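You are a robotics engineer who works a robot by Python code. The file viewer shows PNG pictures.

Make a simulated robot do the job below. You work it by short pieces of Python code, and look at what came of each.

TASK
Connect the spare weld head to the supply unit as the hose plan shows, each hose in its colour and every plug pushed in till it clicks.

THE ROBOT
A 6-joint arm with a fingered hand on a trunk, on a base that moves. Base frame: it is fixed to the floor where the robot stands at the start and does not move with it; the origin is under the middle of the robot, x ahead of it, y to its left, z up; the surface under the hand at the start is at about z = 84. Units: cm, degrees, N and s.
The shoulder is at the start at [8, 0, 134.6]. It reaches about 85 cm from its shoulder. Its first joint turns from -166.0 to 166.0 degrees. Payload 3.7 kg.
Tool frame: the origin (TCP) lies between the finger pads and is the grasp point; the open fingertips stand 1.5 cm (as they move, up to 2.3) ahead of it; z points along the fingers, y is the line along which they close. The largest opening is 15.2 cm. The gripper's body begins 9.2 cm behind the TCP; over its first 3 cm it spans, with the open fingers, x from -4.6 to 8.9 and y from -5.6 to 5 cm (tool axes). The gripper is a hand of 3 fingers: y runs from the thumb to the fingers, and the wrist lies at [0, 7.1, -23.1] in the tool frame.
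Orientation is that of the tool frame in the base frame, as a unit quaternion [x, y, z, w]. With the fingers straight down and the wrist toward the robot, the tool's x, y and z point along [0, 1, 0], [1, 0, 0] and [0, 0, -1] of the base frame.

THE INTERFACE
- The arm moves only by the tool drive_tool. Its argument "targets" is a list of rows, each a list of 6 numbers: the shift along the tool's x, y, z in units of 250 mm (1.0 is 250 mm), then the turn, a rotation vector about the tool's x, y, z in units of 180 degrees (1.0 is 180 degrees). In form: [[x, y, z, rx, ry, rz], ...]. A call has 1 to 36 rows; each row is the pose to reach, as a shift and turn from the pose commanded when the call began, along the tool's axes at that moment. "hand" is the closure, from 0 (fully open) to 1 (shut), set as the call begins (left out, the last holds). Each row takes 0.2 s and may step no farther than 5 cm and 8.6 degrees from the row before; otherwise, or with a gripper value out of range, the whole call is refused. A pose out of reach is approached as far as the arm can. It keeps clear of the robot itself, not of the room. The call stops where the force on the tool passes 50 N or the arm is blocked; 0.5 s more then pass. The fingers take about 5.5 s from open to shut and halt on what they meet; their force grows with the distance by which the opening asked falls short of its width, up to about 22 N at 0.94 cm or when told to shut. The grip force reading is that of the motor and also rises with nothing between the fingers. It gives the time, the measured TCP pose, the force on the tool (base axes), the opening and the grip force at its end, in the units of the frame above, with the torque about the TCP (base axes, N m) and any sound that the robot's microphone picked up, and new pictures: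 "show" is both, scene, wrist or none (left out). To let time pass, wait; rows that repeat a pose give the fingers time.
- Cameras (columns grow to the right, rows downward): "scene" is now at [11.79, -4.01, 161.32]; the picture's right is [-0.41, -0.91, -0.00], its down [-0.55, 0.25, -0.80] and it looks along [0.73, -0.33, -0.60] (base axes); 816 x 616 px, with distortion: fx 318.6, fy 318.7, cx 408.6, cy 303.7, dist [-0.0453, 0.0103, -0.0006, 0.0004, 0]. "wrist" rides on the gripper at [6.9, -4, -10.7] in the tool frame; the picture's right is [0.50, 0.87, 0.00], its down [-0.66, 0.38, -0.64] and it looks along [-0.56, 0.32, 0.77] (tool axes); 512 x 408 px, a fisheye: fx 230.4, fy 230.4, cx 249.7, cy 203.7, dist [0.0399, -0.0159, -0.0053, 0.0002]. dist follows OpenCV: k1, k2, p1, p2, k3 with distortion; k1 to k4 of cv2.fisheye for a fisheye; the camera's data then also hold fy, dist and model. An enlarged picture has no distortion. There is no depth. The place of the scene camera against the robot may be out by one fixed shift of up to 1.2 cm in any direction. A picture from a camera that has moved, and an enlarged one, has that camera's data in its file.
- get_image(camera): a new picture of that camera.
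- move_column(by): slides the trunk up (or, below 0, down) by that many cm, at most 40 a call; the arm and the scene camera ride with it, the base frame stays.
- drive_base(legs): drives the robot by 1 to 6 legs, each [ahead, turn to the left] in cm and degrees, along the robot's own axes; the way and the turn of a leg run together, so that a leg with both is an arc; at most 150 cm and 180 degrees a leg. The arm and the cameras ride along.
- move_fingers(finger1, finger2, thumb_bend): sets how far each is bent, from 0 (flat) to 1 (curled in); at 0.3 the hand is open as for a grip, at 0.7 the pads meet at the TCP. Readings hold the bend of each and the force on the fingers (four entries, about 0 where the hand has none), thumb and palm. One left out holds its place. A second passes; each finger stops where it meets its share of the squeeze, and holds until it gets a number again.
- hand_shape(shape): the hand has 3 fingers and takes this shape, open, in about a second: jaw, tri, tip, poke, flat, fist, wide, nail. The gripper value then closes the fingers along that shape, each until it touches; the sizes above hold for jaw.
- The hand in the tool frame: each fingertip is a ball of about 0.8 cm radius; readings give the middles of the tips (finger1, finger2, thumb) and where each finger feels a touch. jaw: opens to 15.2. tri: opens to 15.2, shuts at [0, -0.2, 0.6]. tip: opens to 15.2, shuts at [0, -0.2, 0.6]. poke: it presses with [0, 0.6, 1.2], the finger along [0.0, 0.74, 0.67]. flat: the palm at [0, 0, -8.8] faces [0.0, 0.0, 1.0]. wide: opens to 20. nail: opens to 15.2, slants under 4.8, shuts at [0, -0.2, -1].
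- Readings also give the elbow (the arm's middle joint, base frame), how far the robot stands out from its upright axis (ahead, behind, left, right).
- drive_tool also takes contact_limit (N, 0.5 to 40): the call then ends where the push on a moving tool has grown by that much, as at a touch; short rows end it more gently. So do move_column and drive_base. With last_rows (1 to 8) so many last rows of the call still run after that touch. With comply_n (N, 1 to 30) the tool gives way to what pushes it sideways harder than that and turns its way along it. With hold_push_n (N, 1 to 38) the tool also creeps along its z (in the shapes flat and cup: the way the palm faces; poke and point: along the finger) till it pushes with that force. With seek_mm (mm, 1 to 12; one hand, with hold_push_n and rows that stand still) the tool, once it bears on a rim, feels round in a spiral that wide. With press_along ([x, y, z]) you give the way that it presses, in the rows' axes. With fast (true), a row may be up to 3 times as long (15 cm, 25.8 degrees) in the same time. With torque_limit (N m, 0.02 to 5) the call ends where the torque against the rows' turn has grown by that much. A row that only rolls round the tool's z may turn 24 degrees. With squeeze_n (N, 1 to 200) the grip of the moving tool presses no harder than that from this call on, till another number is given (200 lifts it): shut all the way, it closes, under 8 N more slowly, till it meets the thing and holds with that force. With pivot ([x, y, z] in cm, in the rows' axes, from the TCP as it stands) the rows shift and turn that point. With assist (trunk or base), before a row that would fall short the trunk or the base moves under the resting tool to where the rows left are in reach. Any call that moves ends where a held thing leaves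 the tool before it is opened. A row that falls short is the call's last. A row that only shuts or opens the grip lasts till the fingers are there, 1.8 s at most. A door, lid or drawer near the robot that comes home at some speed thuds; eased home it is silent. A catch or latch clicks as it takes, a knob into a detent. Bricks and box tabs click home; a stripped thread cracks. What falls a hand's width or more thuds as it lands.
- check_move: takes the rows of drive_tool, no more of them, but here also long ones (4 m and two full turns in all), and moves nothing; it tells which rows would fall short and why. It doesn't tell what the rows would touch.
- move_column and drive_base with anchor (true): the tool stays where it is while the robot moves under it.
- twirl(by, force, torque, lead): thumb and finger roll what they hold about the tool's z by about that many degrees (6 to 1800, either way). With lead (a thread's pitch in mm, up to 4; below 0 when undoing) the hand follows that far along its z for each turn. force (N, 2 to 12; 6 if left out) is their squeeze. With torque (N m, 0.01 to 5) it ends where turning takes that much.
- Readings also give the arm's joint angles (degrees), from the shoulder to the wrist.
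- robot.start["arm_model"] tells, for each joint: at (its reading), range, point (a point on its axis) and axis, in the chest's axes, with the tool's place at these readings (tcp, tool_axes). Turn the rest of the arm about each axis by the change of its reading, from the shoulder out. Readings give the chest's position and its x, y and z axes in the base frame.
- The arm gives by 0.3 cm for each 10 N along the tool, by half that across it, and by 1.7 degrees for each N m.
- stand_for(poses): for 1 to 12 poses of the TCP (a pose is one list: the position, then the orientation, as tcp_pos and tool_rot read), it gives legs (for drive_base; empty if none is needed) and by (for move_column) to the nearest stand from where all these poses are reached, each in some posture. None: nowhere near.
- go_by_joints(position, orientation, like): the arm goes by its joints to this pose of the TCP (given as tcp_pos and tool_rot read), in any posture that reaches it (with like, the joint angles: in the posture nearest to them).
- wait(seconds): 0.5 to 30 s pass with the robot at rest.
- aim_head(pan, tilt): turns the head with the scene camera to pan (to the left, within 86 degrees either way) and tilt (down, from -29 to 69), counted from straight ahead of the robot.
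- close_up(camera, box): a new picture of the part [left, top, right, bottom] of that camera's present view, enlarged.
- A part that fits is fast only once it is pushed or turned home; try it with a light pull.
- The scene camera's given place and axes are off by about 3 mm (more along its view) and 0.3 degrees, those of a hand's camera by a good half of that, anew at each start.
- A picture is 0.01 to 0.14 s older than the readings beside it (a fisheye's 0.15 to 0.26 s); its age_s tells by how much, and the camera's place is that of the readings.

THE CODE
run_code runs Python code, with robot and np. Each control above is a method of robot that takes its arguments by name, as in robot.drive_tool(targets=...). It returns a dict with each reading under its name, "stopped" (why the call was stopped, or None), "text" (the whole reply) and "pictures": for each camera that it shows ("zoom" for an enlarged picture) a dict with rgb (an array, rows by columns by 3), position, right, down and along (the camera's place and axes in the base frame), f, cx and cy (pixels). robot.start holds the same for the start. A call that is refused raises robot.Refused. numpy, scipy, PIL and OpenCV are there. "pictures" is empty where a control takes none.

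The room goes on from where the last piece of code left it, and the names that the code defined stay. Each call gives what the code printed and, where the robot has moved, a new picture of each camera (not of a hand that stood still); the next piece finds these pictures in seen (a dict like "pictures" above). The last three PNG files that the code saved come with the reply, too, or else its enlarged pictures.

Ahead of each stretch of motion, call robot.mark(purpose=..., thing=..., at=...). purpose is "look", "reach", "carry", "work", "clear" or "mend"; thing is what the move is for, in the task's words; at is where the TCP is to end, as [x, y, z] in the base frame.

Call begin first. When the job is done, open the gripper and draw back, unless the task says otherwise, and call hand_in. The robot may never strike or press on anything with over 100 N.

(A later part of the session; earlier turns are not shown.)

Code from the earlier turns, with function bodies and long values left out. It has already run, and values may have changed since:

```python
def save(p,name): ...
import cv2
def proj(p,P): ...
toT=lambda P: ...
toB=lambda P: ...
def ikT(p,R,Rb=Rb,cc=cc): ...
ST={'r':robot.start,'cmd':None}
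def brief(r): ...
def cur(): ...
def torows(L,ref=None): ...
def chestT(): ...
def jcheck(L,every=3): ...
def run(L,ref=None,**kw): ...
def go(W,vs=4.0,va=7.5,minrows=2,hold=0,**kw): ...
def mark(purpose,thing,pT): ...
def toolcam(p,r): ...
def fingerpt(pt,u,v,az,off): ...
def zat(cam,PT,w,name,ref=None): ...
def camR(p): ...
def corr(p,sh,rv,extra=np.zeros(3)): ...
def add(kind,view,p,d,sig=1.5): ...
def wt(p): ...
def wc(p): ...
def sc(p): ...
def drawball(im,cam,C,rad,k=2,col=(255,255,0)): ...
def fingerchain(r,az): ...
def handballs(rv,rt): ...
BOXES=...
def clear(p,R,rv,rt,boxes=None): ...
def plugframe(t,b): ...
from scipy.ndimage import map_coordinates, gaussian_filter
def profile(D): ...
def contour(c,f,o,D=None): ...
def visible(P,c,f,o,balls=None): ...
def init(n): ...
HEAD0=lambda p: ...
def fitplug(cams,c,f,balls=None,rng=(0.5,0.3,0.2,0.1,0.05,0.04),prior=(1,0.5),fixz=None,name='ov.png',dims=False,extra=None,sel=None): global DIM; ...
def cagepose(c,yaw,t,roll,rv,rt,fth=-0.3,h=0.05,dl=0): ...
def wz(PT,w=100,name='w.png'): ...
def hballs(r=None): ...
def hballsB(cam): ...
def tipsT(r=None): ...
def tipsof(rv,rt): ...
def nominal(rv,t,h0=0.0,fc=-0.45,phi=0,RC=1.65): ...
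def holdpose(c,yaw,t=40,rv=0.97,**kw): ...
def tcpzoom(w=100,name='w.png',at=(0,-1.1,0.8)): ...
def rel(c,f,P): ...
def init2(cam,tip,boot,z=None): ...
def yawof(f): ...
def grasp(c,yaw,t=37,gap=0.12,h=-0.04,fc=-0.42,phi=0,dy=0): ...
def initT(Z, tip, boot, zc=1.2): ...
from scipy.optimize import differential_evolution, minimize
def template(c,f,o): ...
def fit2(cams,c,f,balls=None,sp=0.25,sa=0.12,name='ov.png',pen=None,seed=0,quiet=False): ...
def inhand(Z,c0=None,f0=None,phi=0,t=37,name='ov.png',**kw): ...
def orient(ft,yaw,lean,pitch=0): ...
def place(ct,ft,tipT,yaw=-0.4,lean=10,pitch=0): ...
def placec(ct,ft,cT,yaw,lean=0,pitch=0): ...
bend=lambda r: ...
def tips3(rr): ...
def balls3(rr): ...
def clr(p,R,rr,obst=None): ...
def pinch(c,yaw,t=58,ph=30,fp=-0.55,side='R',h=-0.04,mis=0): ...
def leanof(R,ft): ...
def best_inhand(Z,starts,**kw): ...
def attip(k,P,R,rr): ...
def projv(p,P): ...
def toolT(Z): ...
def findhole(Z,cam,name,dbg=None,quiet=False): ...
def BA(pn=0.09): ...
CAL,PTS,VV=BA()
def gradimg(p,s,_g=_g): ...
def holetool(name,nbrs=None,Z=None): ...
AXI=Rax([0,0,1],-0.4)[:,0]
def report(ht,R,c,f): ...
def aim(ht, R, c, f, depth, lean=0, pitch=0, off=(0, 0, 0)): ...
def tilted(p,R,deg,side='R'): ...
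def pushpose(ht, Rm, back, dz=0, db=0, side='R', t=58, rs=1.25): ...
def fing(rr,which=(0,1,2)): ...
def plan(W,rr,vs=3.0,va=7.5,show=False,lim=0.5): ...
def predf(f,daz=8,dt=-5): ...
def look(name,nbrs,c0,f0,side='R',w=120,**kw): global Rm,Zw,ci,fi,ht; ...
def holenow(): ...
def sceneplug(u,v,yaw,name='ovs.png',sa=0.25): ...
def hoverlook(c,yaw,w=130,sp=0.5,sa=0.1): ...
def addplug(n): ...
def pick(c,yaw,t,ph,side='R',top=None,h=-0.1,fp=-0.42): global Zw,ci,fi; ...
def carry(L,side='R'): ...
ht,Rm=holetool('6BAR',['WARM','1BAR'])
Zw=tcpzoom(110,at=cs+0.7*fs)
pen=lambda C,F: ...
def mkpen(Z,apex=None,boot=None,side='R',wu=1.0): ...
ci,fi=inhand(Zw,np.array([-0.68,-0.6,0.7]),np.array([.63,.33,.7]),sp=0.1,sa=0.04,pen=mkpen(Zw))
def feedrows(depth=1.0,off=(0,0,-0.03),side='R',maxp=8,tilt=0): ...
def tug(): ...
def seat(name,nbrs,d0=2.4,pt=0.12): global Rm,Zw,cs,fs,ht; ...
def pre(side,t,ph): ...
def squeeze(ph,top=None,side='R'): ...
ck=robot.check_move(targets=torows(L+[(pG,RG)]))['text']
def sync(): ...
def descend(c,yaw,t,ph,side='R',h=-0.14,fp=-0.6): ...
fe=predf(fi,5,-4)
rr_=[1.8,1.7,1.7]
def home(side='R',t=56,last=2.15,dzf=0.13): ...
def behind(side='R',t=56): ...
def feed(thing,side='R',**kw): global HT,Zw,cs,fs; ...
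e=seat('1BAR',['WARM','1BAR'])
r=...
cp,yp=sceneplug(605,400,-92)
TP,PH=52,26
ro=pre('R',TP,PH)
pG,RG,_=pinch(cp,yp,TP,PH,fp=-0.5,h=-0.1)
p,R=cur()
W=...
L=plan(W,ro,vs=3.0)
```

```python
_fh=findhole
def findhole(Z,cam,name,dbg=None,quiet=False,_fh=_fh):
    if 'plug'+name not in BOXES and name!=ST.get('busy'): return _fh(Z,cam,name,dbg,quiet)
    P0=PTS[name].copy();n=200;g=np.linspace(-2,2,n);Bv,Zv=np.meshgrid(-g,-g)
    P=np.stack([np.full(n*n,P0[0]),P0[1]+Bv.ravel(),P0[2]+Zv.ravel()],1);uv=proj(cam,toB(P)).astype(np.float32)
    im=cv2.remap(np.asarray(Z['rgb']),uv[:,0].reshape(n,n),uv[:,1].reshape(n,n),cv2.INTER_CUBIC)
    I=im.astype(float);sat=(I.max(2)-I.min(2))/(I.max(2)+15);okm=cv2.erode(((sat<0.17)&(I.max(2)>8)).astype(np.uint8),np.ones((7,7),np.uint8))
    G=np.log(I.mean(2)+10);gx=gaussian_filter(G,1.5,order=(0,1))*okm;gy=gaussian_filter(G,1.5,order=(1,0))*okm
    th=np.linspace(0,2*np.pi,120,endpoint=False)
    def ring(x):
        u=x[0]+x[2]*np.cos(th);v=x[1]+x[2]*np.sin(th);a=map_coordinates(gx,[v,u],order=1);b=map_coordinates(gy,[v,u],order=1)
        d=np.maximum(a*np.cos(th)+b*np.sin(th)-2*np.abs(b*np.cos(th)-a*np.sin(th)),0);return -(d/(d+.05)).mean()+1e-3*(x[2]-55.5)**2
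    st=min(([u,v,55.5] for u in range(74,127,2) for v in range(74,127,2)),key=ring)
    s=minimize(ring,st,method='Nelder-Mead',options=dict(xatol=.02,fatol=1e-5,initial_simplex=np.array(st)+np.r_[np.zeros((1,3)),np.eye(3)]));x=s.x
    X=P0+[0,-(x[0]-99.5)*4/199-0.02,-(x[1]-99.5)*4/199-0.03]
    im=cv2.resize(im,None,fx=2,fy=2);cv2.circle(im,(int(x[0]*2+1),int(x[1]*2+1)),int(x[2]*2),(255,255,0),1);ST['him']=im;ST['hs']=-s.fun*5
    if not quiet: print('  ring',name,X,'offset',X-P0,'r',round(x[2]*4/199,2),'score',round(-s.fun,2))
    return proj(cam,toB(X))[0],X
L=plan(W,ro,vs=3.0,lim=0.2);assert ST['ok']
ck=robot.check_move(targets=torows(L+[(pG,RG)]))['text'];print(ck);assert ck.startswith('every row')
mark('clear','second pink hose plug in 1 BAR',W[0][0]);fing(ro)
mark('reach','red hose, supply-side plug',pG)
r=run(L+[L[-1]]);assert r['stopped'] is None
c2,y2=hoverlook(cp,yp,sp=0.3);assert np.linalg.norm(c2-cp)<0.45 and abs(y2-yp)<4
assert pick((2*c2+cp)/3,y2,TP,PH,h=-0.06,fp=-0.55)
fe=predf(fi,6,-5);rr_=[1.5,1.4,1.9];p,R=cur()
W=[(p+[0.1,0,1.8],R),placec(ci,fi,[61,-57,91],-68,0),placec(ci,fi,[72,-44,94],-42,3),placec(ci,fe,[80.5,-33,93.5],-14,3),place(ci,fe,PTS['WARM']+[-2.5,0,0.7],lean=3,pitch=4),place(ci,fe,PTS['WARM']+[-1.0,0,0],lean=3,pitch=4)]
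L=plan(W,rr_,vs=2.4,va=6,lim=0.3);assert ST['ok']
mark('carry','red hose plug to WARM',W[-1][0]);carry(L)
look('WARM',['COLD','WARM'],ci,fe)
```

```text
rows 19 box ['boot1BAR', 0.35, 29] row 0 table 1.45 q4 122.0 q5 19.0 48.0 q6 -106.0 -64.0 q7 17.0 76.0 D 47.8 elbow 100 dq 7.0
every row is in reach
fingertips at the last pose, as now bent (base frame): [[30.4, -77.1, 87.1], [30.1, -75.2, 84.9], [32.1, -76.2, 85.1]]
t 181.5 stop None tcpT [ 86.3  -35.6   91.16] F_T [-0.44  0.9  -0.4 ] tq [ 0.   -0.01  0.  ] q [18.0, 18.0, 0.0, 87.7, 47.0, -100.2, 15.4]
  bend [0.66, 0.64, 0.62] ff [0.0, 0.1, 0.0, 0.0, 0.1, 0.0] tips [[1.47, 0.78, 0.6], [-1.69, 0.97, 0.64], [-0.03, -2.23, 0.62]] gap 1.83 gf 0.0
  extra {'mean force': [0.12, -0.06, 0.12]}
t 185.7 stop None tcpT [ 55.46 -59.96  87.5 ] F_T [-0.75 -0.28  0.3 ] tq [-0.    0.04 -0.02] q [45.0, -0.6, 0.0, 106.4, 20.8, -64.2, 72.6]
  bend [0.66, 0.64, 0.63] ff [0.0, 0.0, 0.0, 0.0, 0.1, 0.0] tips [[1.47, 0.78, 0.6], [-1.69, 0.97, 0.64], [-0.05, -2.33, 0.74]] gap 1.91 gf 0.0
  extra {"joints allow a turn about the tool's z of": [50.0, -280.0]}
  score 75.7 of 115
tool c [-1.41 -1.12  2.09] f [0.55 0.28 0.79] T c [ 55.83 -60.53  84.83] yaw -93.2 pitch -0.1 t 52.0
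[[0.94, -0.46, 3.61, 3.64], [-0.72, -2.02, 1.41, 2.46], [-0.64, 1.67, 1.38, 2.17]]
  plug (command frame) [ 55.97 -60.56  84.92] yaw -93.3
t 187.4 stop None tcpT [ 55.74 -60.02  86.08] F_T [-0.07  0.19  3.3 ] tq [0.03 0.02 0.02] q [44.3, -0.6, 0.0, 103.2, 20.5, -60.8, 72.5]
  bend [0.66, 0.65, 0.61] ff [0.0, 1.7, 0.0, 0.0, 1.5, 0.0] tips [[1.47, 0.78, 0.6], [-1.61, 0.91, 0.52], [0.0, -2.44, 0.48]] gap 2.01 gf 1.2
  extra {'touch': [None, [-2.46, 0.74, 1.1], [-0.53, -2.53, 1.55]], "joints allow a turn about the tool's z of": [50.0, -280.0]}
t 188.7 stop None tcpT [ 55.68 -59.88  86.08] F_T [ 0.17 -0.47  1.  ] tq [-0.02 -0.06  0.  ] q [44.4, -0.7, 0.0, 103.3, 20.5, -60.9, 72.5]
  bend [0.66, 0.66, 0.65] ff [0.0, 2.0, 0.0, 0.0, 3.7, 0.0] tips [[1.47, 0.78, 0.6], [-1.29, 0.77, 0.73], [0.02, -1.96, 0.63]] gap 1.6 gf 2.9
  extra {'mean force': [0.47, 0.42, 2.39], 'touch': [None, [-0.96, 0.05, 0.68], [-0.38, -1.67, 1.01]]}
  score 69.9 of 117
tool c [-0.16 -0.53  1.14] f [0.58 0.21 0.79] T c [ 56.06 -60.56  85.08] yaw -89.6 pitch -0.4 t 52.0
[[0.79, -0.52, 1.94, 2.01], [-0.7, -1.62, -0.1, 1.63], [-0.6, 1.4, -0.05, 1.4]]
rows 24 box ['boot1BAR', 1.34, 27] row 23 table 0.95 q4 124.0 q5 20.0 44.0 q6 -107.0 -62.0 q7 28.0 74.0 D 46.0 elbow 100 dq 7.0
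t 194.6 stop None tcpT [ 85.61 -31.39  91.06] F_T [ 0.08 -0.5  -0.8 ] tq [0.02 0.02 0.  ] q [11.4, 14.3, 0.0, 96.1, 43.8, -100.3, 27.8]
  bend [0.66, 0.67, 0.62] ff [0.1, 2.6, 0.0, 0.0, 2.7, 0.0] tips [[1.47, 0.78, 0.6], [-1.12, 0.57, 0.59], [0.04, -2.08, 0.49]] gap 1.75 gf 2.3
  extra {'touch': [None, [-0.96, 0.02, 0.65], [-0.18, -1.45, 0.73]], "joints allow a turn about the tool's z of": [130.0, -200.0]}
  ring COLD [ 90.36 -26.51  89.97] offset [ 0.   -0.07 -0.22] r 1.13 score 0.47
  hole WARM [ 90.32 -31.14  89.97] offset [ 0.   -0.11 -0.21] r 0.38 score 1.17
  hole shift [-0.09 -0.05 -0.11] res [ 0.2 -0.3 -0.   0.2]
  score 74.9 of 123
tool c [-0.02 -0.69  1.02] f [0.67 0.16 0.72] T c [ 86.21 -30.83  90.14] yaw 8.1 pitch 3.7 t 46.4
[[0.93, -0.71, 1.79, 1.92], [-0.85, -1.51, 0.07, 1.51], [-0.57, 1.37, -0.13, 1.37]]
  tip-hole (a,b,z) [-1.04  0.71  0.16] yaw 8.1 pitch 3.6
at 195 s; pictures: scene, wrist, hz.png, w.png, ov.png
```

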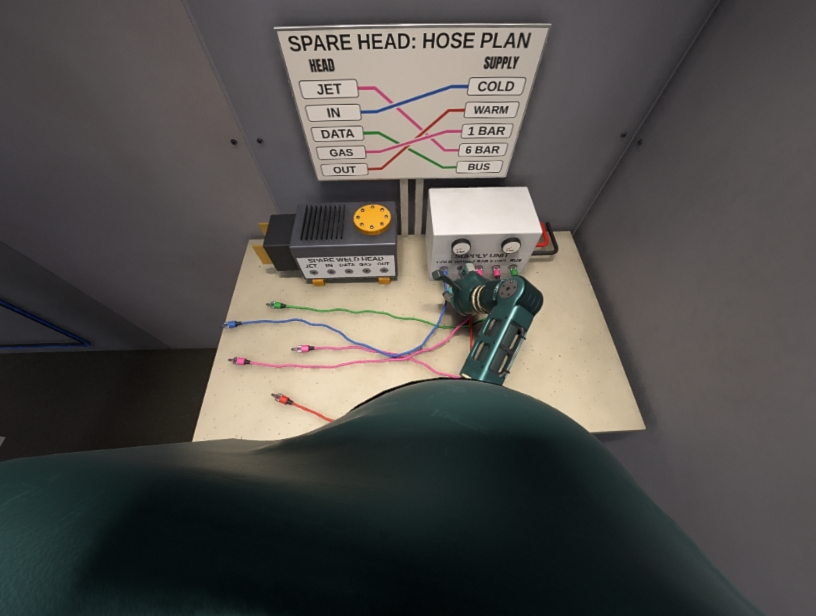

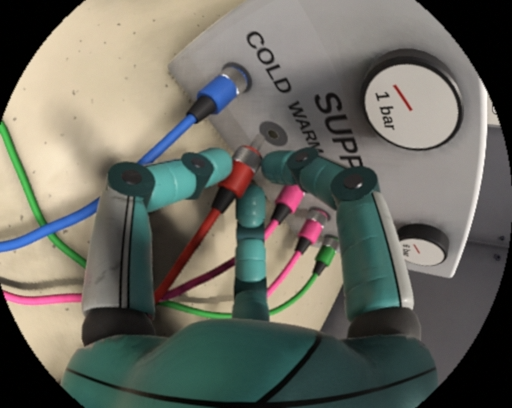

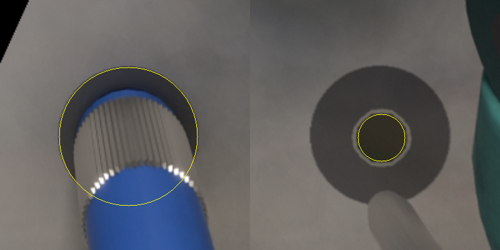

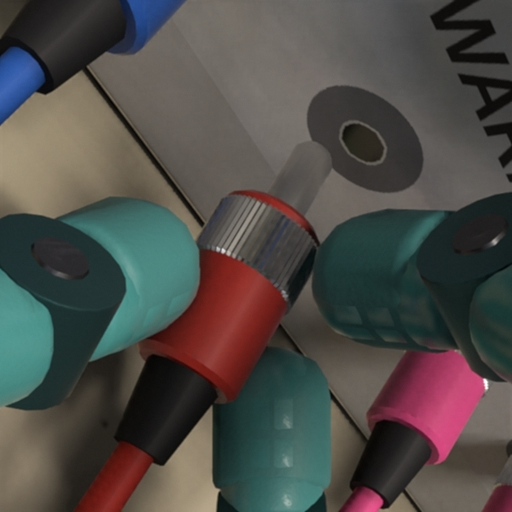

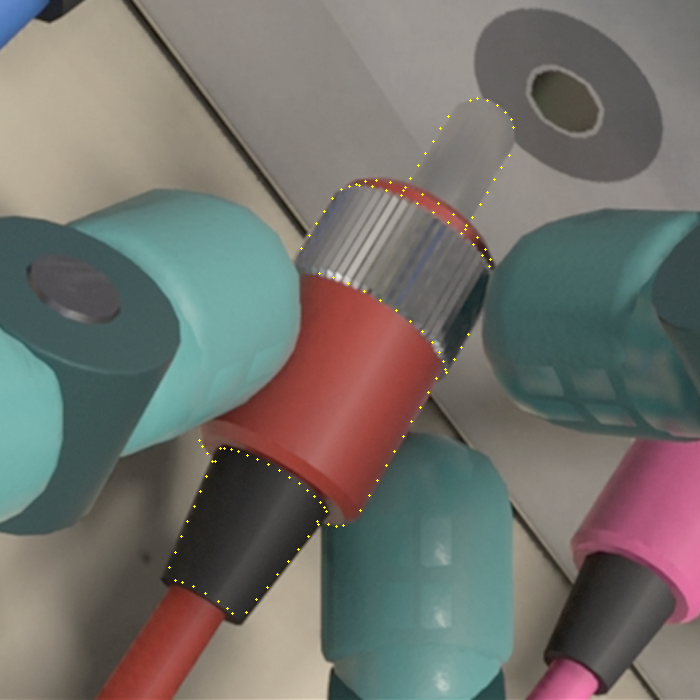

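```python
S=robot.get_image(camera='scene')['pictures']['scene'];save(S,'s.png')
Wp=robot.get_image(camera='wrist')['pictures']['wrist'];save(Wp,'w.png')
print(ST['r']['text'])
```

```text
time: 194.6
tcp_pos: [69.3, -59.26, 91.06]
tool_rot: [0.9, 0.051, 0.387, 0.194]
wrist_force: [-0.1, -0.5, -0.8]
ft_torque: [0.03, 0.01, 0.0]
finger_gap: 1.75
gripper_force: 2.3
shape: fingers
bend: [0.66, 0.67, 0.62]
finger forces: [0.1, 2.6, 0.0, 0.0, 2.7, 0.0]
fingertips: [[1.47, 0.78, 0.6], [-1.12, 0.57, 0.59], [0.04, -2.08, 0.49]]
touch: [-, [-0.96, 0.02, 0.65], [-0.18, -1.45, 0.73]]
joint angles: [11.4, 14.3, 0.0, 96.1, 43.8, -100.3, 27.8]
elbow: [36.79, -38.45, 102.32]
joints allow a turn about the tool's z of: [130.0, -200.0]
trunk travel left (down, up): [-70.6, 13.4]
robot x, y, heading: [23.09, -23.6, -40.7]
stands out: [60.9, 26.8, 30.4, 30.4]
chest position: [23.28, -23.74, 134.59]
chest axes: [[0.757, -0.6534, 0.0], [0.6534, 0.757, 0.0001], [0.0, 0.0, 1.0]]
head pan, tilt: [18.1, 59.0]
at 195 s; pictures: s.png, w.png
```

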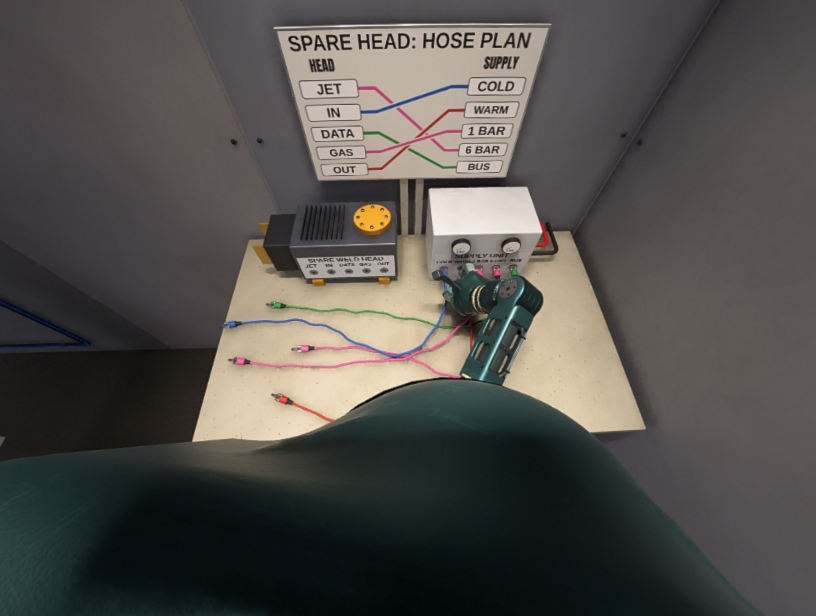

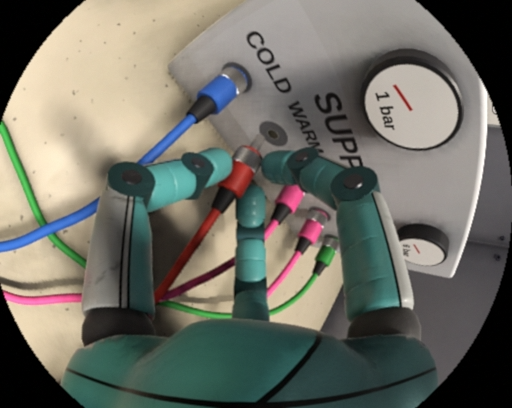

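```python
P_=aim(ht,Rm,ci,fi,-0.45,lean=leanof(Rm,fi),pitch=4)
rr=np.linalg.norm(np.array(ST['r']['fingertips'])[:,:2],axis=1)
print(clr(*P_,rr),P_[0]-cur()[0],leanof(Rm,fi))
Lf=feedrows(depth=0.98,off=(0,0,0),tilt=6)
for p,R in Lf[-4:]: print(clr(p,R,rr),ikT(p,R,*chestT())[0].round())
```

```text
['bootCOLD', 0.78, 39, 4.67] [ 0.48 -0.18 -0.18] 12.588850517196526
['bootCOLD', 0.13, 38, 4.85] [  8.  12.   0.  97.  42. -89.  32.]
['bootCOLD', 0.03, 38, 4.93] [  9.  11.   0.  97.  43. -87.  31.]
['bootCOLD', -0.08, 38, 4.93] [  8.  11.   0.  97.  43. -87.  31.]
['bootCOLD', -0.08, 38, 4.93] [  8.  11.   0.  97.  43. -87.  31.]
at 195 s; pictures: none, as the robot has not moved
```

```python
for ln in (-4,0,4,8,12,16,20):
    out=[]
    for tl in (0,3,6):
        P_=tilted(*aim(ht,Rm,ci,fi,0.98,lean=ln,pitch=4,off=(0,0,0.2)),tl,'R')
        out.append(clr(*P_,rr))
    print(ln,out,ikT(*aim(ht,Rm,ci,fi,-0.4,lean=ln,pitch=4),*chestT())[0].round())
print(len(balls3(rr)),balls3(rr)[34:42].round(2))
```

```text
-4 [['supply', 0.29, 14, 4.5], ['supply', 0.39, 14, 4.4], ['bootCOLD', 0.45, 39, 4.3]] [ 15.  17.   0.  88.  56. -97.  36.]
0 [['supply', 0.3, 14, 4.7], ['bootCOLD', 0.33, 38, 4.6], ['bootCOLD', 0.27, 38, 4.5]] [ 14.  16.   0.  91.  53. -96.  36.]
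4 [['bootCOLD', 0.19, 38, 4.91], ['bootCOLD', 0.14, 38, 4.8], ['bootCOLD', 0.1, 38, 4.7]] [ 12.  14.   0.  94.  49. -96.  36.]
8 [['bootCOLD', 0.01, 38, 4.97], ['bootCOLD', -0.01, 38, 4.98], ['bootCOLD', -0.02, 38, 4.9]] [ 10.  13.   0.  96.  45. -94.  36.]
12 [['bootCOLD', -0.12, 38, 4.88], ['bootCOLD', -0.1, 38, 4.89], ['bootCOLD', -0.07, 38, 4.89]] [  9.  12.   0.  98.  41. -93.  36.]
16 [['bootCOLD', -0.19, 38, 4.79], ['bootCOLD', -0.15, 38, 4.79], ['bootCOLD', -0.11, 38, 4.8]] [  7.  11.   0. 100.  37. -92.  36.]
20 [['bootCOLD', -0.23, 38, 4.7], ['bootCOLD', -0.18, 38, 4.7], ['bootCOLD', -0.13, 38, 4.71]] [  5.  11.   0. 101.  33. -91.  36.]
49 [[-0.   -5.23 -4.54  1.15]
 [-0.   -5.23 -4.54  1.15]
 [-0.   -4.84 -3.73  1.1 ]
 [-0.   -4.45 -2.92  1.05]
 [-0.   -4.06 -2.12  1.  ]
 [-0.   -3.67 -1.31  0.95]
 [-0.   -3.67 -1.31  0.95]
 [-0.   -3.27 -0.81  0.91]]
at 195 s; pictures: none, as the robot has not moved
```

```python
P_=aim(ht,Rm,ci,fi,-0.45,lean=2,pitch=4)
mark('carry','red hose plug to WARM',P_[0])
r=go([P_],vs=0.4,va=3.5,hold=1)
look('WARM',['COLD','WARM'],ci,fi)
```

```text
t 196.1 stop None tcpT [ 86.2  -31.79  90.81] F_T [ 0.16 -0.15  0.  ] tq [ 0.    0.   -0.01] q [13.0, 14.7, 0.0, 92.9, 51.0, -96.0, 35.7]
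  bend [0.66, 0.67, 0.62] ff [0.1, 2.7, 0.0, 0.1, 2.6, 0.0] tips [[1.47, 0.78, 0.6], [-1.12, 0.57, 0.59], [0.04, -2.08, 0.49]] gap 1.75 gf 3.0
  extra {'touch': [None, [-0.89, 0.0, 0.56], [-0.12, -1.47, 0.62]], "joints allow a turn about the tool's z of": [120.0, -210.0]}
  ring COLD [ 90.36 -26.45  90.11] offset [ 0.   -0.02 -0.07] r 1.11 score 0.47
  hole WARM [ 90.32 -31.06  90.03] offset [ 0.   -0.03 -0.16] r 0.38 score 1.24
  hole shift [-0.02 -0.01 -0.08] res [-1.5  1.1  1.5 -1.1]
  score 71.8 of 124
tool c [ 0.01 -0.71  0.99] f [0.67 0.15 0.73] T c [ 86.86 -31.14  90.03] yaw 0.4 pitch 3.7 t 46.9
[[0.91, -1.05, 1.6, 1.91], [-0.85, -1.51, -0.25, 1.53], [-0.55, 1.35, 0.07, 1.36]]
  tip-hole (a,b,z) [-0.46  0.17 -0.02] yaw 0.3 pitch 3.5
at 196 s; pictures: scene, wrist, hz.png, w.png, ov.png
```

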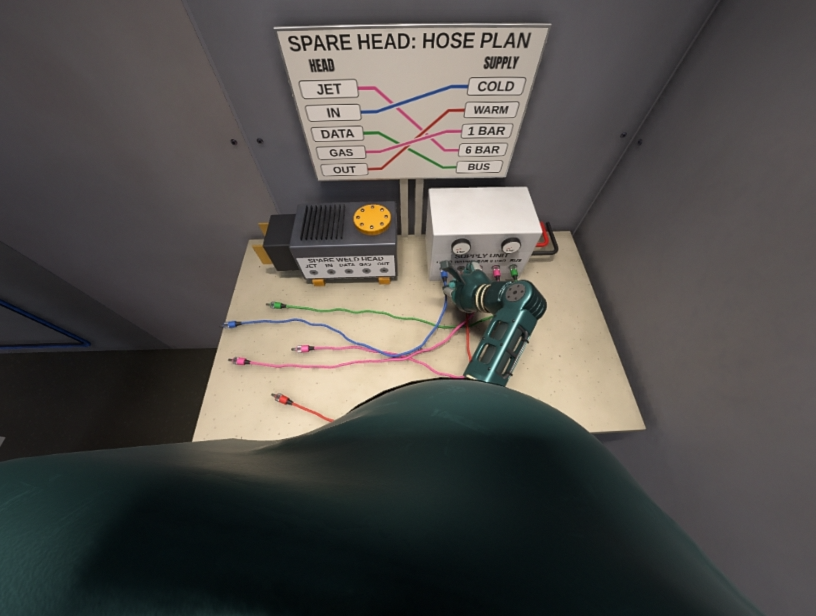

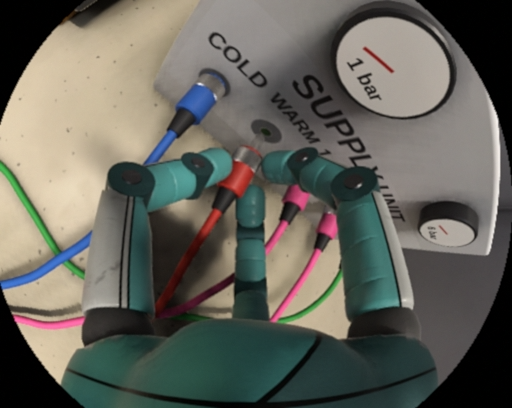

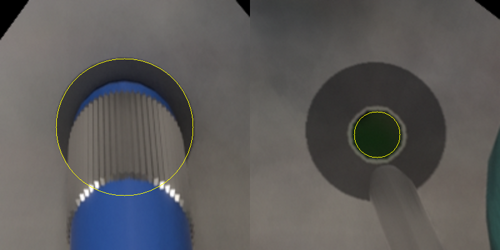

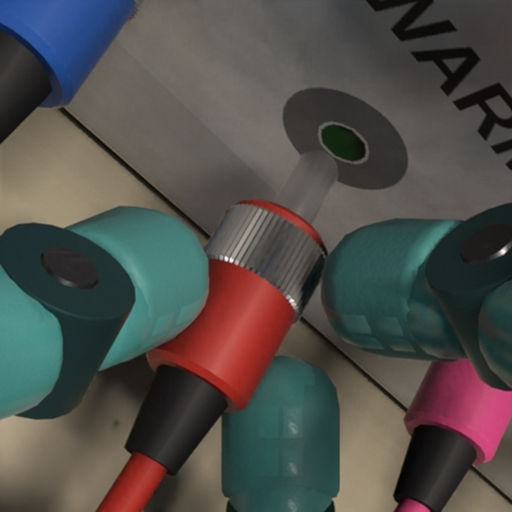

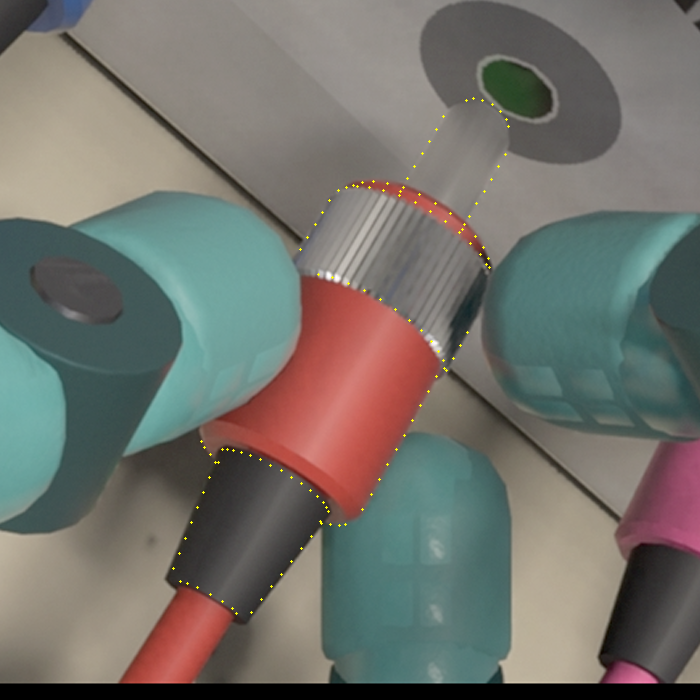

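```python
ok=feed('red hose plug into WARM',depth=0.98,off=(0,0,0),tilt=4);print(ok)
```

```text
t 198.7 stop None tcpT [ 87.43 -31.71  91.17] F_T [-2.38 -0.78  0.5 ] tq [0.03 0.04 0.02] q [12.5, 14.3, 0.0, 91.4, 52.2, -91.1, 33.1]
  bend [0.66, 0.68, 0.62] ff [0.0, 2.8, 0.0, 0.0, 3.1, 0.1] tips [[1.47, 0.78, 0.6], [-1.12, 0.57, 0.59], [0.04, -2.08, 0.49]] gap 1.76 gf 2.9
  extra {'touch': [None, [-0.93, 0.0, 0.63], [-0.15, -1.48, 0.57]], "joints allow a turn about the tool's z of": [120.0, -220.0]}
  score 68.7 of 122
tool c [-0.46 -0.89  0.71] f [0.55 0.13 0.83] T c [ 87.65 -31.    90.19] yaw -2.0 pitch -1.4 t 55.6
[[1.19, -1.09, 1.98, 2.26], [-0.27, -1.58, -0.11, 1.58], [-0.07, 1.29, 0.24, 1.31]]
  tip-hole (a,b,z) [ 0.32 -0.02 -0.22] yaw -2.0 pitch -1.2
False
at 199 s; pictures: scene, wrist, w0.png, ov0.png
```

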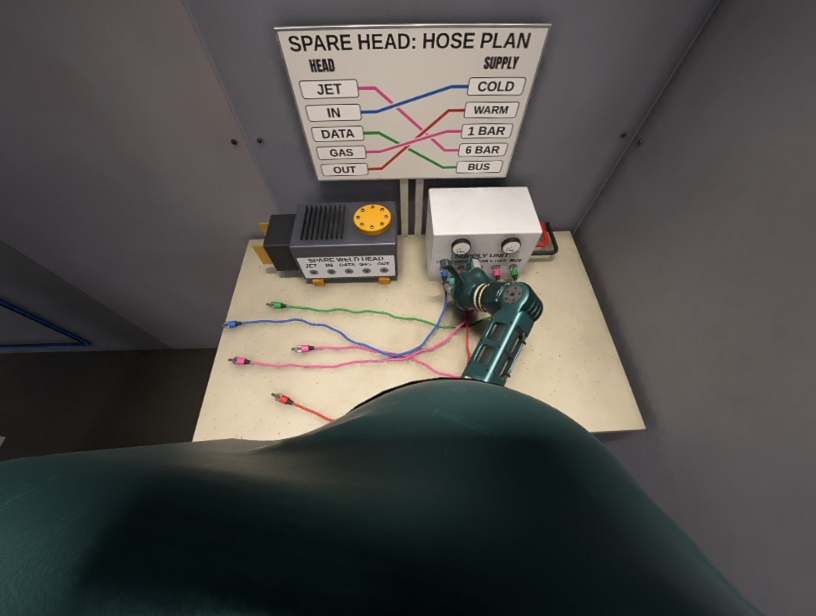

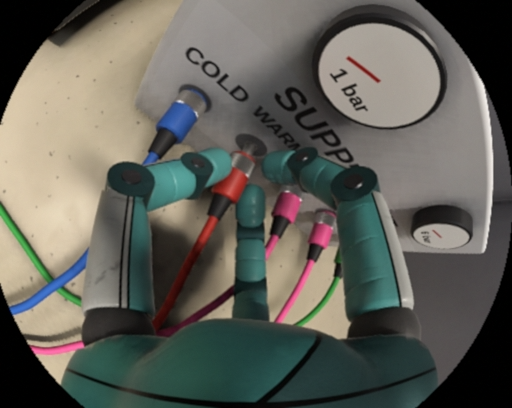

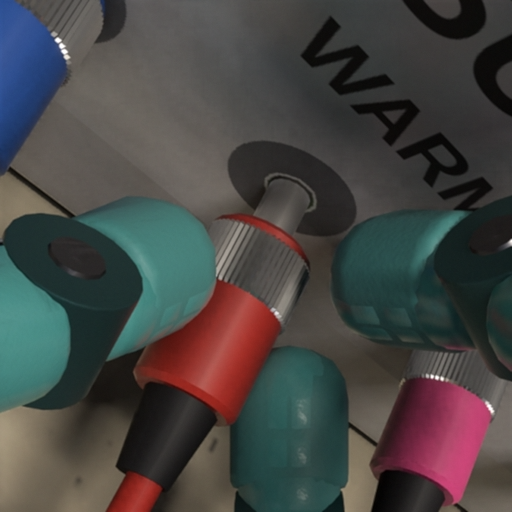

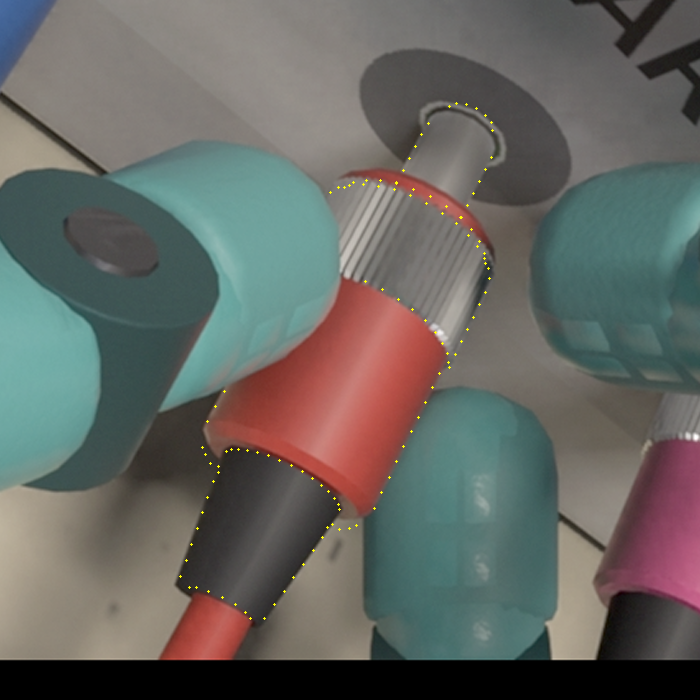

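```python
ST['busy']='WARM'
ht0,Rm0=ht,Rm
e=seat('WARM',['COLD','WARM'],pt=0.0)
```

```text
ring COLD [ 90.36 -26.44  89.99] offset [ 0.   -0.01 -0.19] r 1.13 score 0.48
  ring WARM [ 90.32 -31.09  90.  ] offset [ 0.   -0.06 -0.18] r 1.12 score 0.57
  hole shift [-0.09 -0.   -0.06] res [ 0.2 -0.2 -0.1  0.1]
  score 72.2 of 122
tool c [-0.46 -0.86  0.82] f [0.62 0.12 0.78] T c [ 87.73 -31.03  90.13] yaw 0.0 pitch 2.9 t 51.2
[[1.21, -1.1, 1.95, 2.24], [-0.41, -1.54, -0.02, 1.54], [-0.09, 1.32, 0.31, 1.35]]
  tip-hole (a,b,z) [ 0.41 -0.01 -0.01] yaw 0.0 pitch 3.0
at 199 s; pictures: hz.png, w.png, ov.png
```

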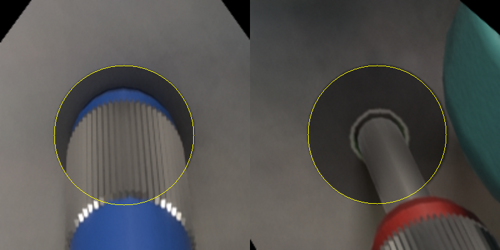

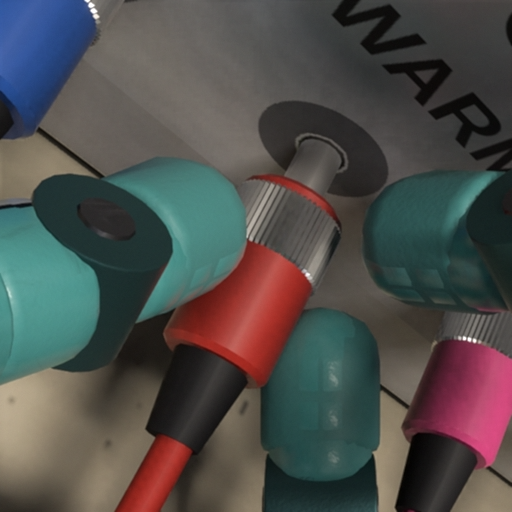

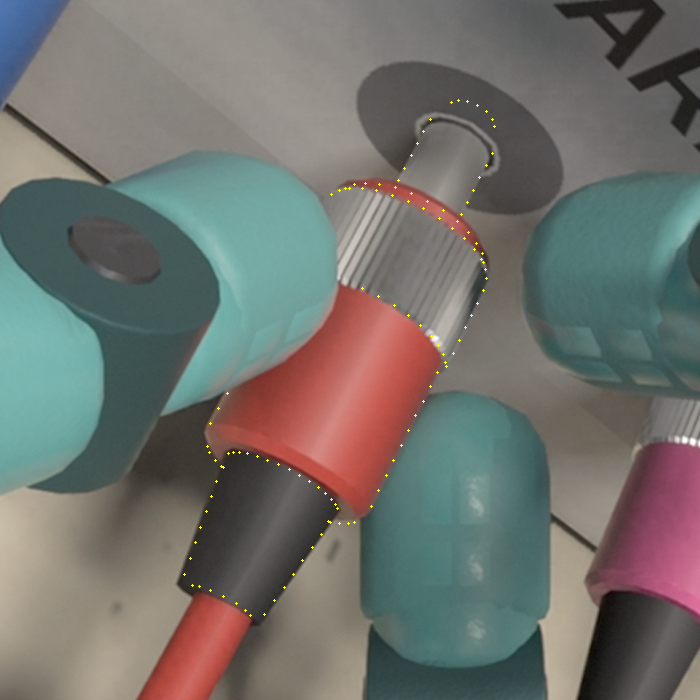

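```python
p,R=cur();rr=np.linalg.norm(np.array(ST['r']['fingertips'])[:,:2],axis=1)
L=[(p+AXI*d+[0,0,-0.25*d],R) for d in (0.12,0.24,0.34,0.34)]
print(clr(*L[-1],rr))
mark('work','red hose plug into WARM',L[-1][0])
fing([0,0.95,1.7],which=(1,2))
r=run(L,contact_limit=8)
if r['stopped']: sync()
e=seat('WARM',['COLD','WARM'],pt=0.03,d0=2.35)
```

```text
['supply', 0.09, 14, 4.62]
t 200.0 stop None tcpT [ 87.47 -31.7   91.19] F_T [-1.48  0.84  0.6 ] tq [-0.    0.04  0.03] q [12.5, 14.4, 0.0, 91.4, 52.3, -91.2, 33.1]
  bend [0.66, 0.67, 0.65] ff [0.2, 3.1, 0.0, 0.1, 3.8, 0.0] tips [[1.47, 0.78, 0.6], [-1.13, 0.75, 0.73], [-0.03, -2.09, 0.71]] gap 1.72 gf 3.3
  extra {'mean force': [-2.41, 1.48, 0.09], 'touch': [None, [-0.95, -0.07, 0.72], [-0.23, -1.57, 0.95]]}
t 201.3 stop None tcpT [ 87.64 -31.58  91.02] F_T [-5.01  1.13  2.4 ] tq [0.03 0.04 0.06] q [12.3, 14.7, 0.0, 90.7, 52.2, -90.9, 33.1]
  bend [0.66, 0.67, 0.65] ff [0.0, 5.1, 0.1, 0.0, 6.5, 0.1] tips [[1.47, 0.78, 0.6], [-1.2, 0.65, 0.67], [0.09, -2.06, 0.81]] gap 1.64 gf 5.6
  extra {'touch': [None, [-1.08, 0.08, 0.76], [-0.18, -1.43, 0.81]], "joints allow a turn about the tool's z of": [120.0, -220.0]}
  ring COLD [ 90.36 -26.43  89.94] offset [ 0.    0.01 -0.24] r 1.14 score 0.47
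  ring WARM [ 90.32 -31.07  89.98] offset [ 0.   -0.04 -0.2 ] r 1.12 score 0.42
  hole shift [-0.09  0.01 -0.09] res [ 0.5 -0.7 -0.4  0.6]
  score 72.8 of 124
tool c [-0.63 -0.83  0.73] f [0.66 0.12 0.75] T c [ 87.78 -30.97  89.92] yaw 0.7 pitch 6.0 t 48.2
[[1.48, -1.03, 1.94, 2.2], [-0.23, -1.56, -0.05, 1.56], [0.39, 1.37, 0.19, 1.38]]
  tip-hole (a,b,z) [ 0.42 -0.01  0.05] yaw 0.6 pitch 5.9
at 201 s; pictures: scene, wrist, hz.png, w.png, ov.png
```

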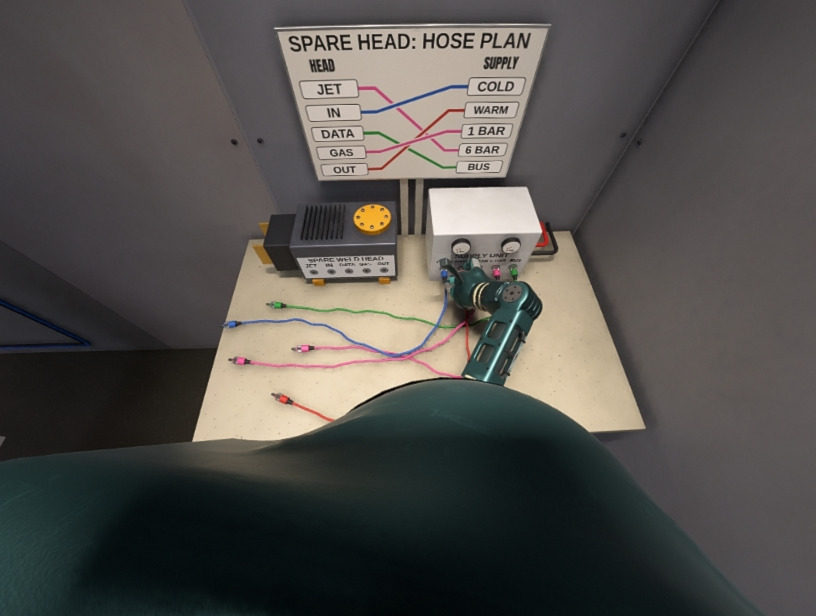

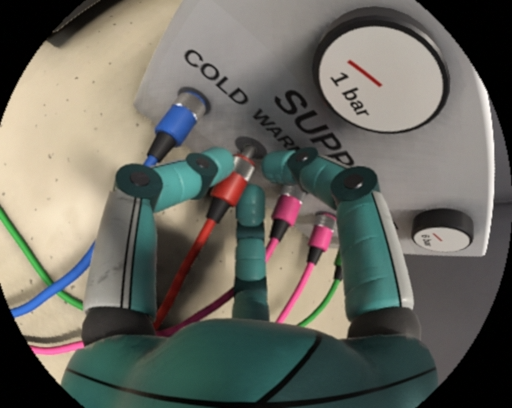

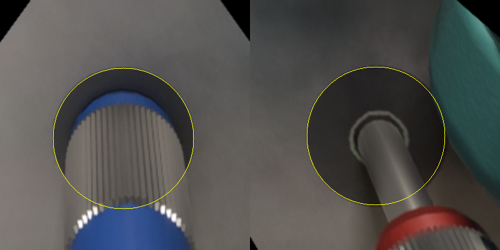

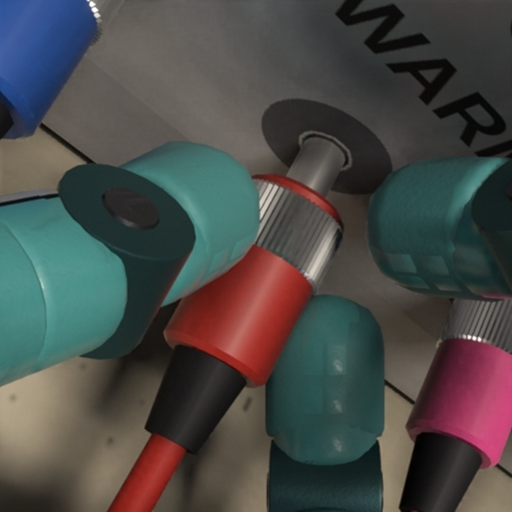

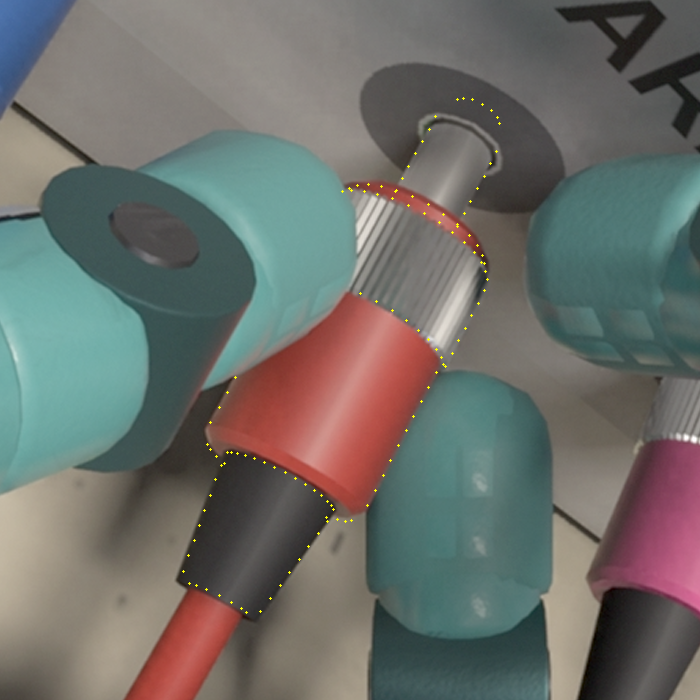

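```python
p,R=cur()
L=[tilted(p+AXI*d+[0,0.04*k/3,z],R,k*0.7,'R') for k,d,z in ((1,0,0.13),(2,0.02,0.26),(3,0.08,0.38),(3,0.12,0.42))];L+=[L[-1]]
print(clr(*L[-1],rr))
r=run(L,contact_limit=6)
if r['stopped']: sync()
e=seat('WARM',['COLD','WARM'],pt=0.0,d0=2.3)
```

```text
['supply', 0.05, 14, 4.97]
t 202.5 stop None tcpT [ 87.79 -31.69  91.37] F_T [-4.42  0.7  -1.2 ] tq [0.01 0.05 0.06] q [12.4, 13.9, 0.0, 91.4, 52.9, -89.7, 31.5]
  bend [0.66, 0.66, 0.65] ff [0.0, 5.5, 0.0, 0.1, 6.4, 0.0] tips [[1.47, 0.78, 0.6], [-1.26, 0.75, 0.76], [-0.01, -1.83, 0.67]] gap 1.47 gf 5.8
  extra {'touch': [None, [-1.23, 0.25, 0.63], [-0.28, -1.3, 0.72]], "joints allow a turn about the tool's z of": [130.0, -220.0]}
  ring COLD [ 90.36 -26.54  90.22] offset [ 0.   -0.11  0.03] r 1.13 score 0.48
  ring WARM [ 90.32 -31.18  90.26] offset [ 0.   -0.15  0.07] r 1.11 score 0.42
  hole shift [-0.06 -0.1   0.14] res [ 0.9 -0.3 -1.   0.2]
  score 64.6 of 115
tool c [-0.77 -0.76  0.67] f [0.58 0.08 0.81] T c [ 87.85 -31.18  90.2 ] yaw 1.5 pitch 2.0 t 54.0
[[1.37, -0.95, 2.15, 2.35], [-0.09, -1.59, -0.07, 1.59], [0.35, 1.22, 0.34, 1.26]]
  tip-hole (a,b,z) [0.5  0.02 0.07] yaw 1.4 pitch 1.9
at 203 s; pictures: scene, wrist, hz.png, w.png, ov.png
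```

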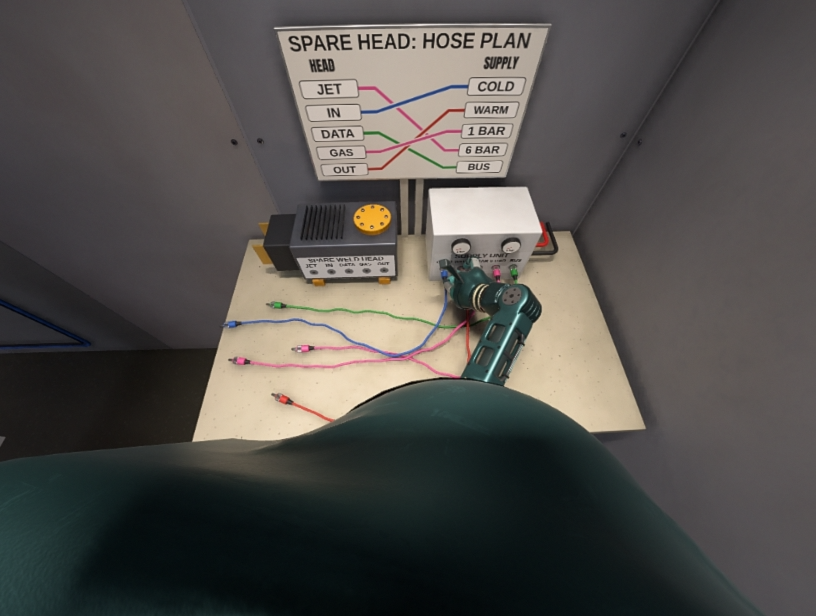

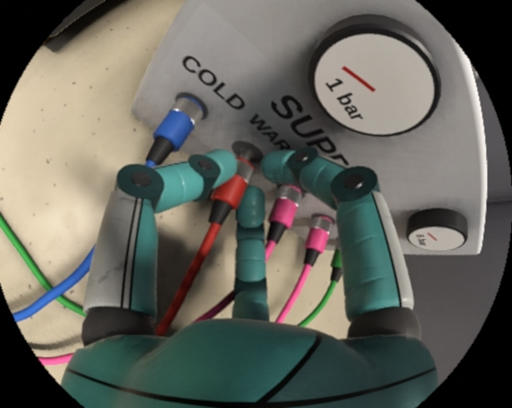

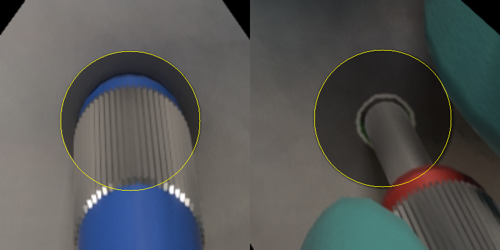

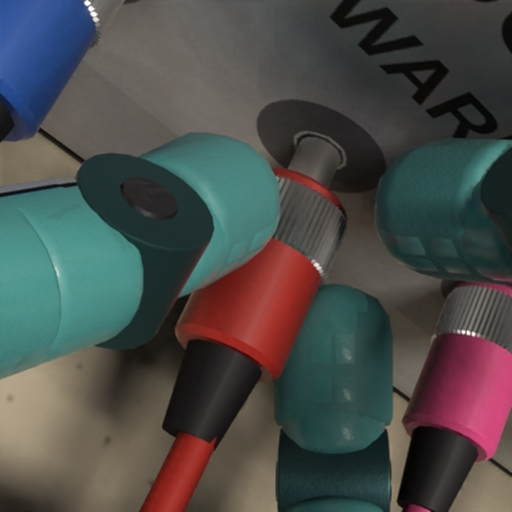

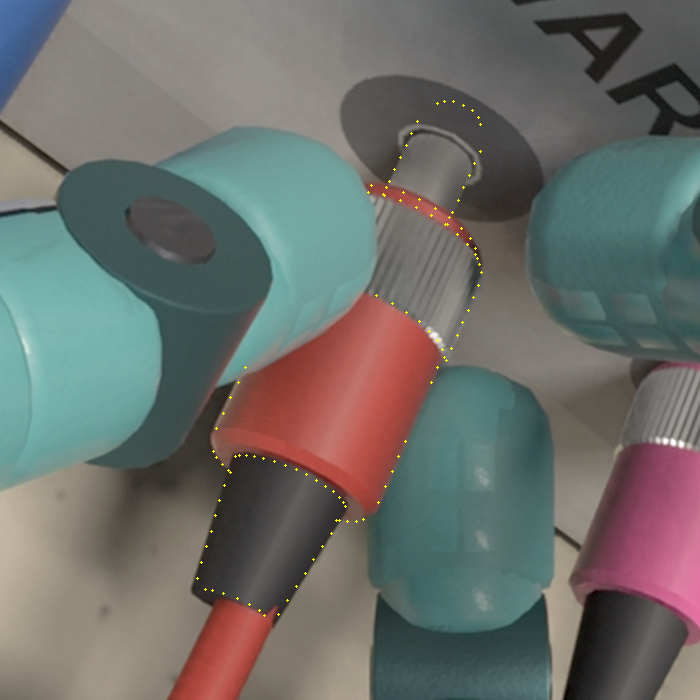

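```python
fing([1.68,1.85,2.42])
h,R=holenow();p0,R0=cur()
PP=pushpose(h,R,4.8,dz=-0.52,side='R',t=56)
rr=np.linalg.norm(np.array(ST['r']['fingertips'])[:,:2],axis=1)
L=plan([(p0-1.5*AXI+[0,0,-0.15],R0),PP],rr,vs=0.8,va=5,lim=0,show=True)
```

```text
t 203.9 stop None tcpT [ 87.97 -31.78  91.36] F_T [ 0.37 -0.71  1.1 ] tq [-0.01 -0.    0.03] q [12.4, 14.1, 0.0, 91.2, 53.0, -89.3, 31.3]
  bend [0.65, 0.64, 0.62] ff [0.1, 0.0, 0.1, 0.0, 0.0, 0.0] tips [[1.56, 0.9, 0.57], [-1.53, 0.98, 0.61], [-0.03, -2.5, 0.64]] gap 2.19 gf 0.1
  extra {'mean force': [-0.58, 0.74, 0.09]}
rows 8 box ['bootCOLD', 0.21, 38] row 0 table 4.16 q4 95.0 q5 46.0 53.0 q6 -98.0 -89.0 q7 20.0 31.0 D 47.4 elbow 102 dq 3.0
[ 87.74 -31.78  91.27] [ 12.  14.   0.  91.  53. -89.  31.] ['bootCOLD', 0.21, 38, 4.87]
[ 87.18 -31.78  91.22] [ 13.  13.   0.  92.  53. -90.  31.] ['bootCOLD', 0.29, 39, 4.83]
[ 86.49 -31.77  91.14] [ 13.  12.   0.  94.  53. -90.  31.] ['bootCOLD', 0.65, 39, 4.74]
[ 85.84 -31.67  90.93] [ 14.  11.   0.  95.  52. -92.  29.] ['bootCOLD', 1.05, 41, 4.6]
[ 85.49 -31.51  90.75] [ 14.  11.   0.  95.  50. -94.  26.] ['bootCOLD', 1.3, 42, 4.53]
[ 85.36 -31.34  90.61] [ 14.  12.   0.  95.  48. -96.  23.] ['bootCOLD', 1.43, 43, 4.4]
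[ 85.32 -31.23  90.53] [ 13.  12.   0.  95.  47. -97.  21.] ['bootCOLD', 1.48, 43, 4.24]
[ 85.32 -31.17  90.49] [ 13.  12.   0.  95.  46. -98.  20.] ['bootCOLD', 1.51, 43, 4.16]
at 204 s; pictures: scene, wrist
```

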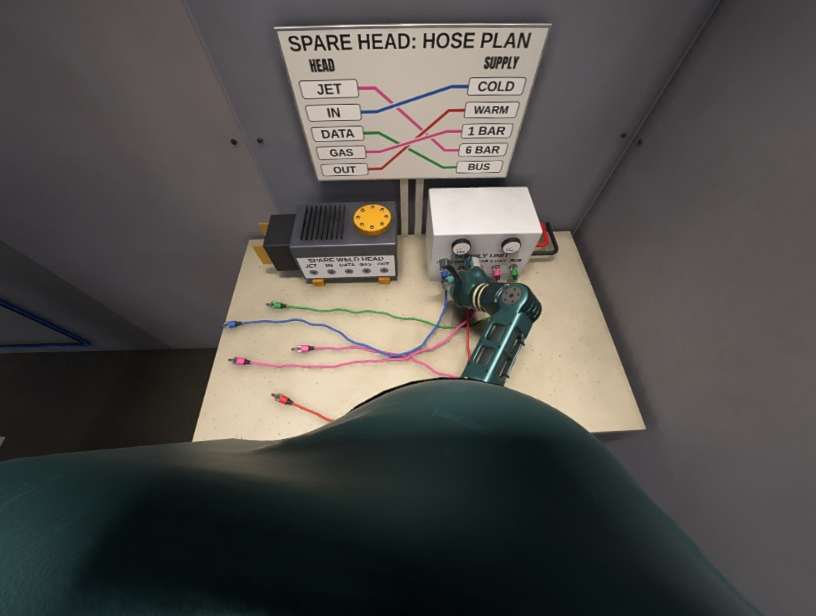

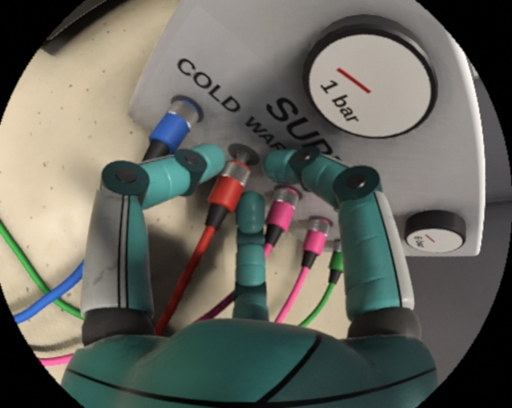

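```python
mark('work','red hose plug into WARM',L[-1][0])
r=run(L+[L[-1]])
e=seat('WARM',['COLD','WARM'])
```

```text
t 205.7 stop None tcpT [ 85.34 -31.1   90.62] F_T [-0.62  0.52  0.  ] tq [ 0.02 -0.   -0.03] q [13.4, 11.9, 0.0, 95.3, 46.5, -97.7, 20.0]
  bend [0.65, 0.64, 0.62] ff [0.0, 0.0, 0.1, 0.0, 0.0, 0.0] tips [[1.56, 0.9, 0.57], [-1.63, 0.96, 0.76], [-0.03, -2.5, 0.64]] gap 2.21 gf 0.1
  extra {"joints allow a turn about the tool's z of": [140.0, -200.0]}
  ring COLD [ 90.36 -26.48  90.03] offset [ 0.   -0.04 -0.15] r 1.13 score 0.47
  ring WARM [ 90.32 -31.08  90.14] offset [ 0.   -0.05 -0.04] r 1.12 score 0.52
  hole shift [-0.04 -0.04 -0.06] res [ 2.4 -1.4 -2.3  1.3]
  score 67.5 of 118
tool c [0.82 0.47 2.5 ] f [0.53 0.26 0.81] T c [ 87.94 -31.12  90.01] yaw 2.0 pitch 2.1 t 53.8
[[-1.05, 0.04, 1.82, 1.82], [-2.58, -1.53, -0.5, 1.61], [-2.71, 2.28, -0.69, 2.38]]
  tip-hole (a,b,z) [0.52 0.   0.  ] yaw 2.1 pitch 2.1
at 206 s; pictures: scene, wrist, hz.png, w.png, ov.png
```

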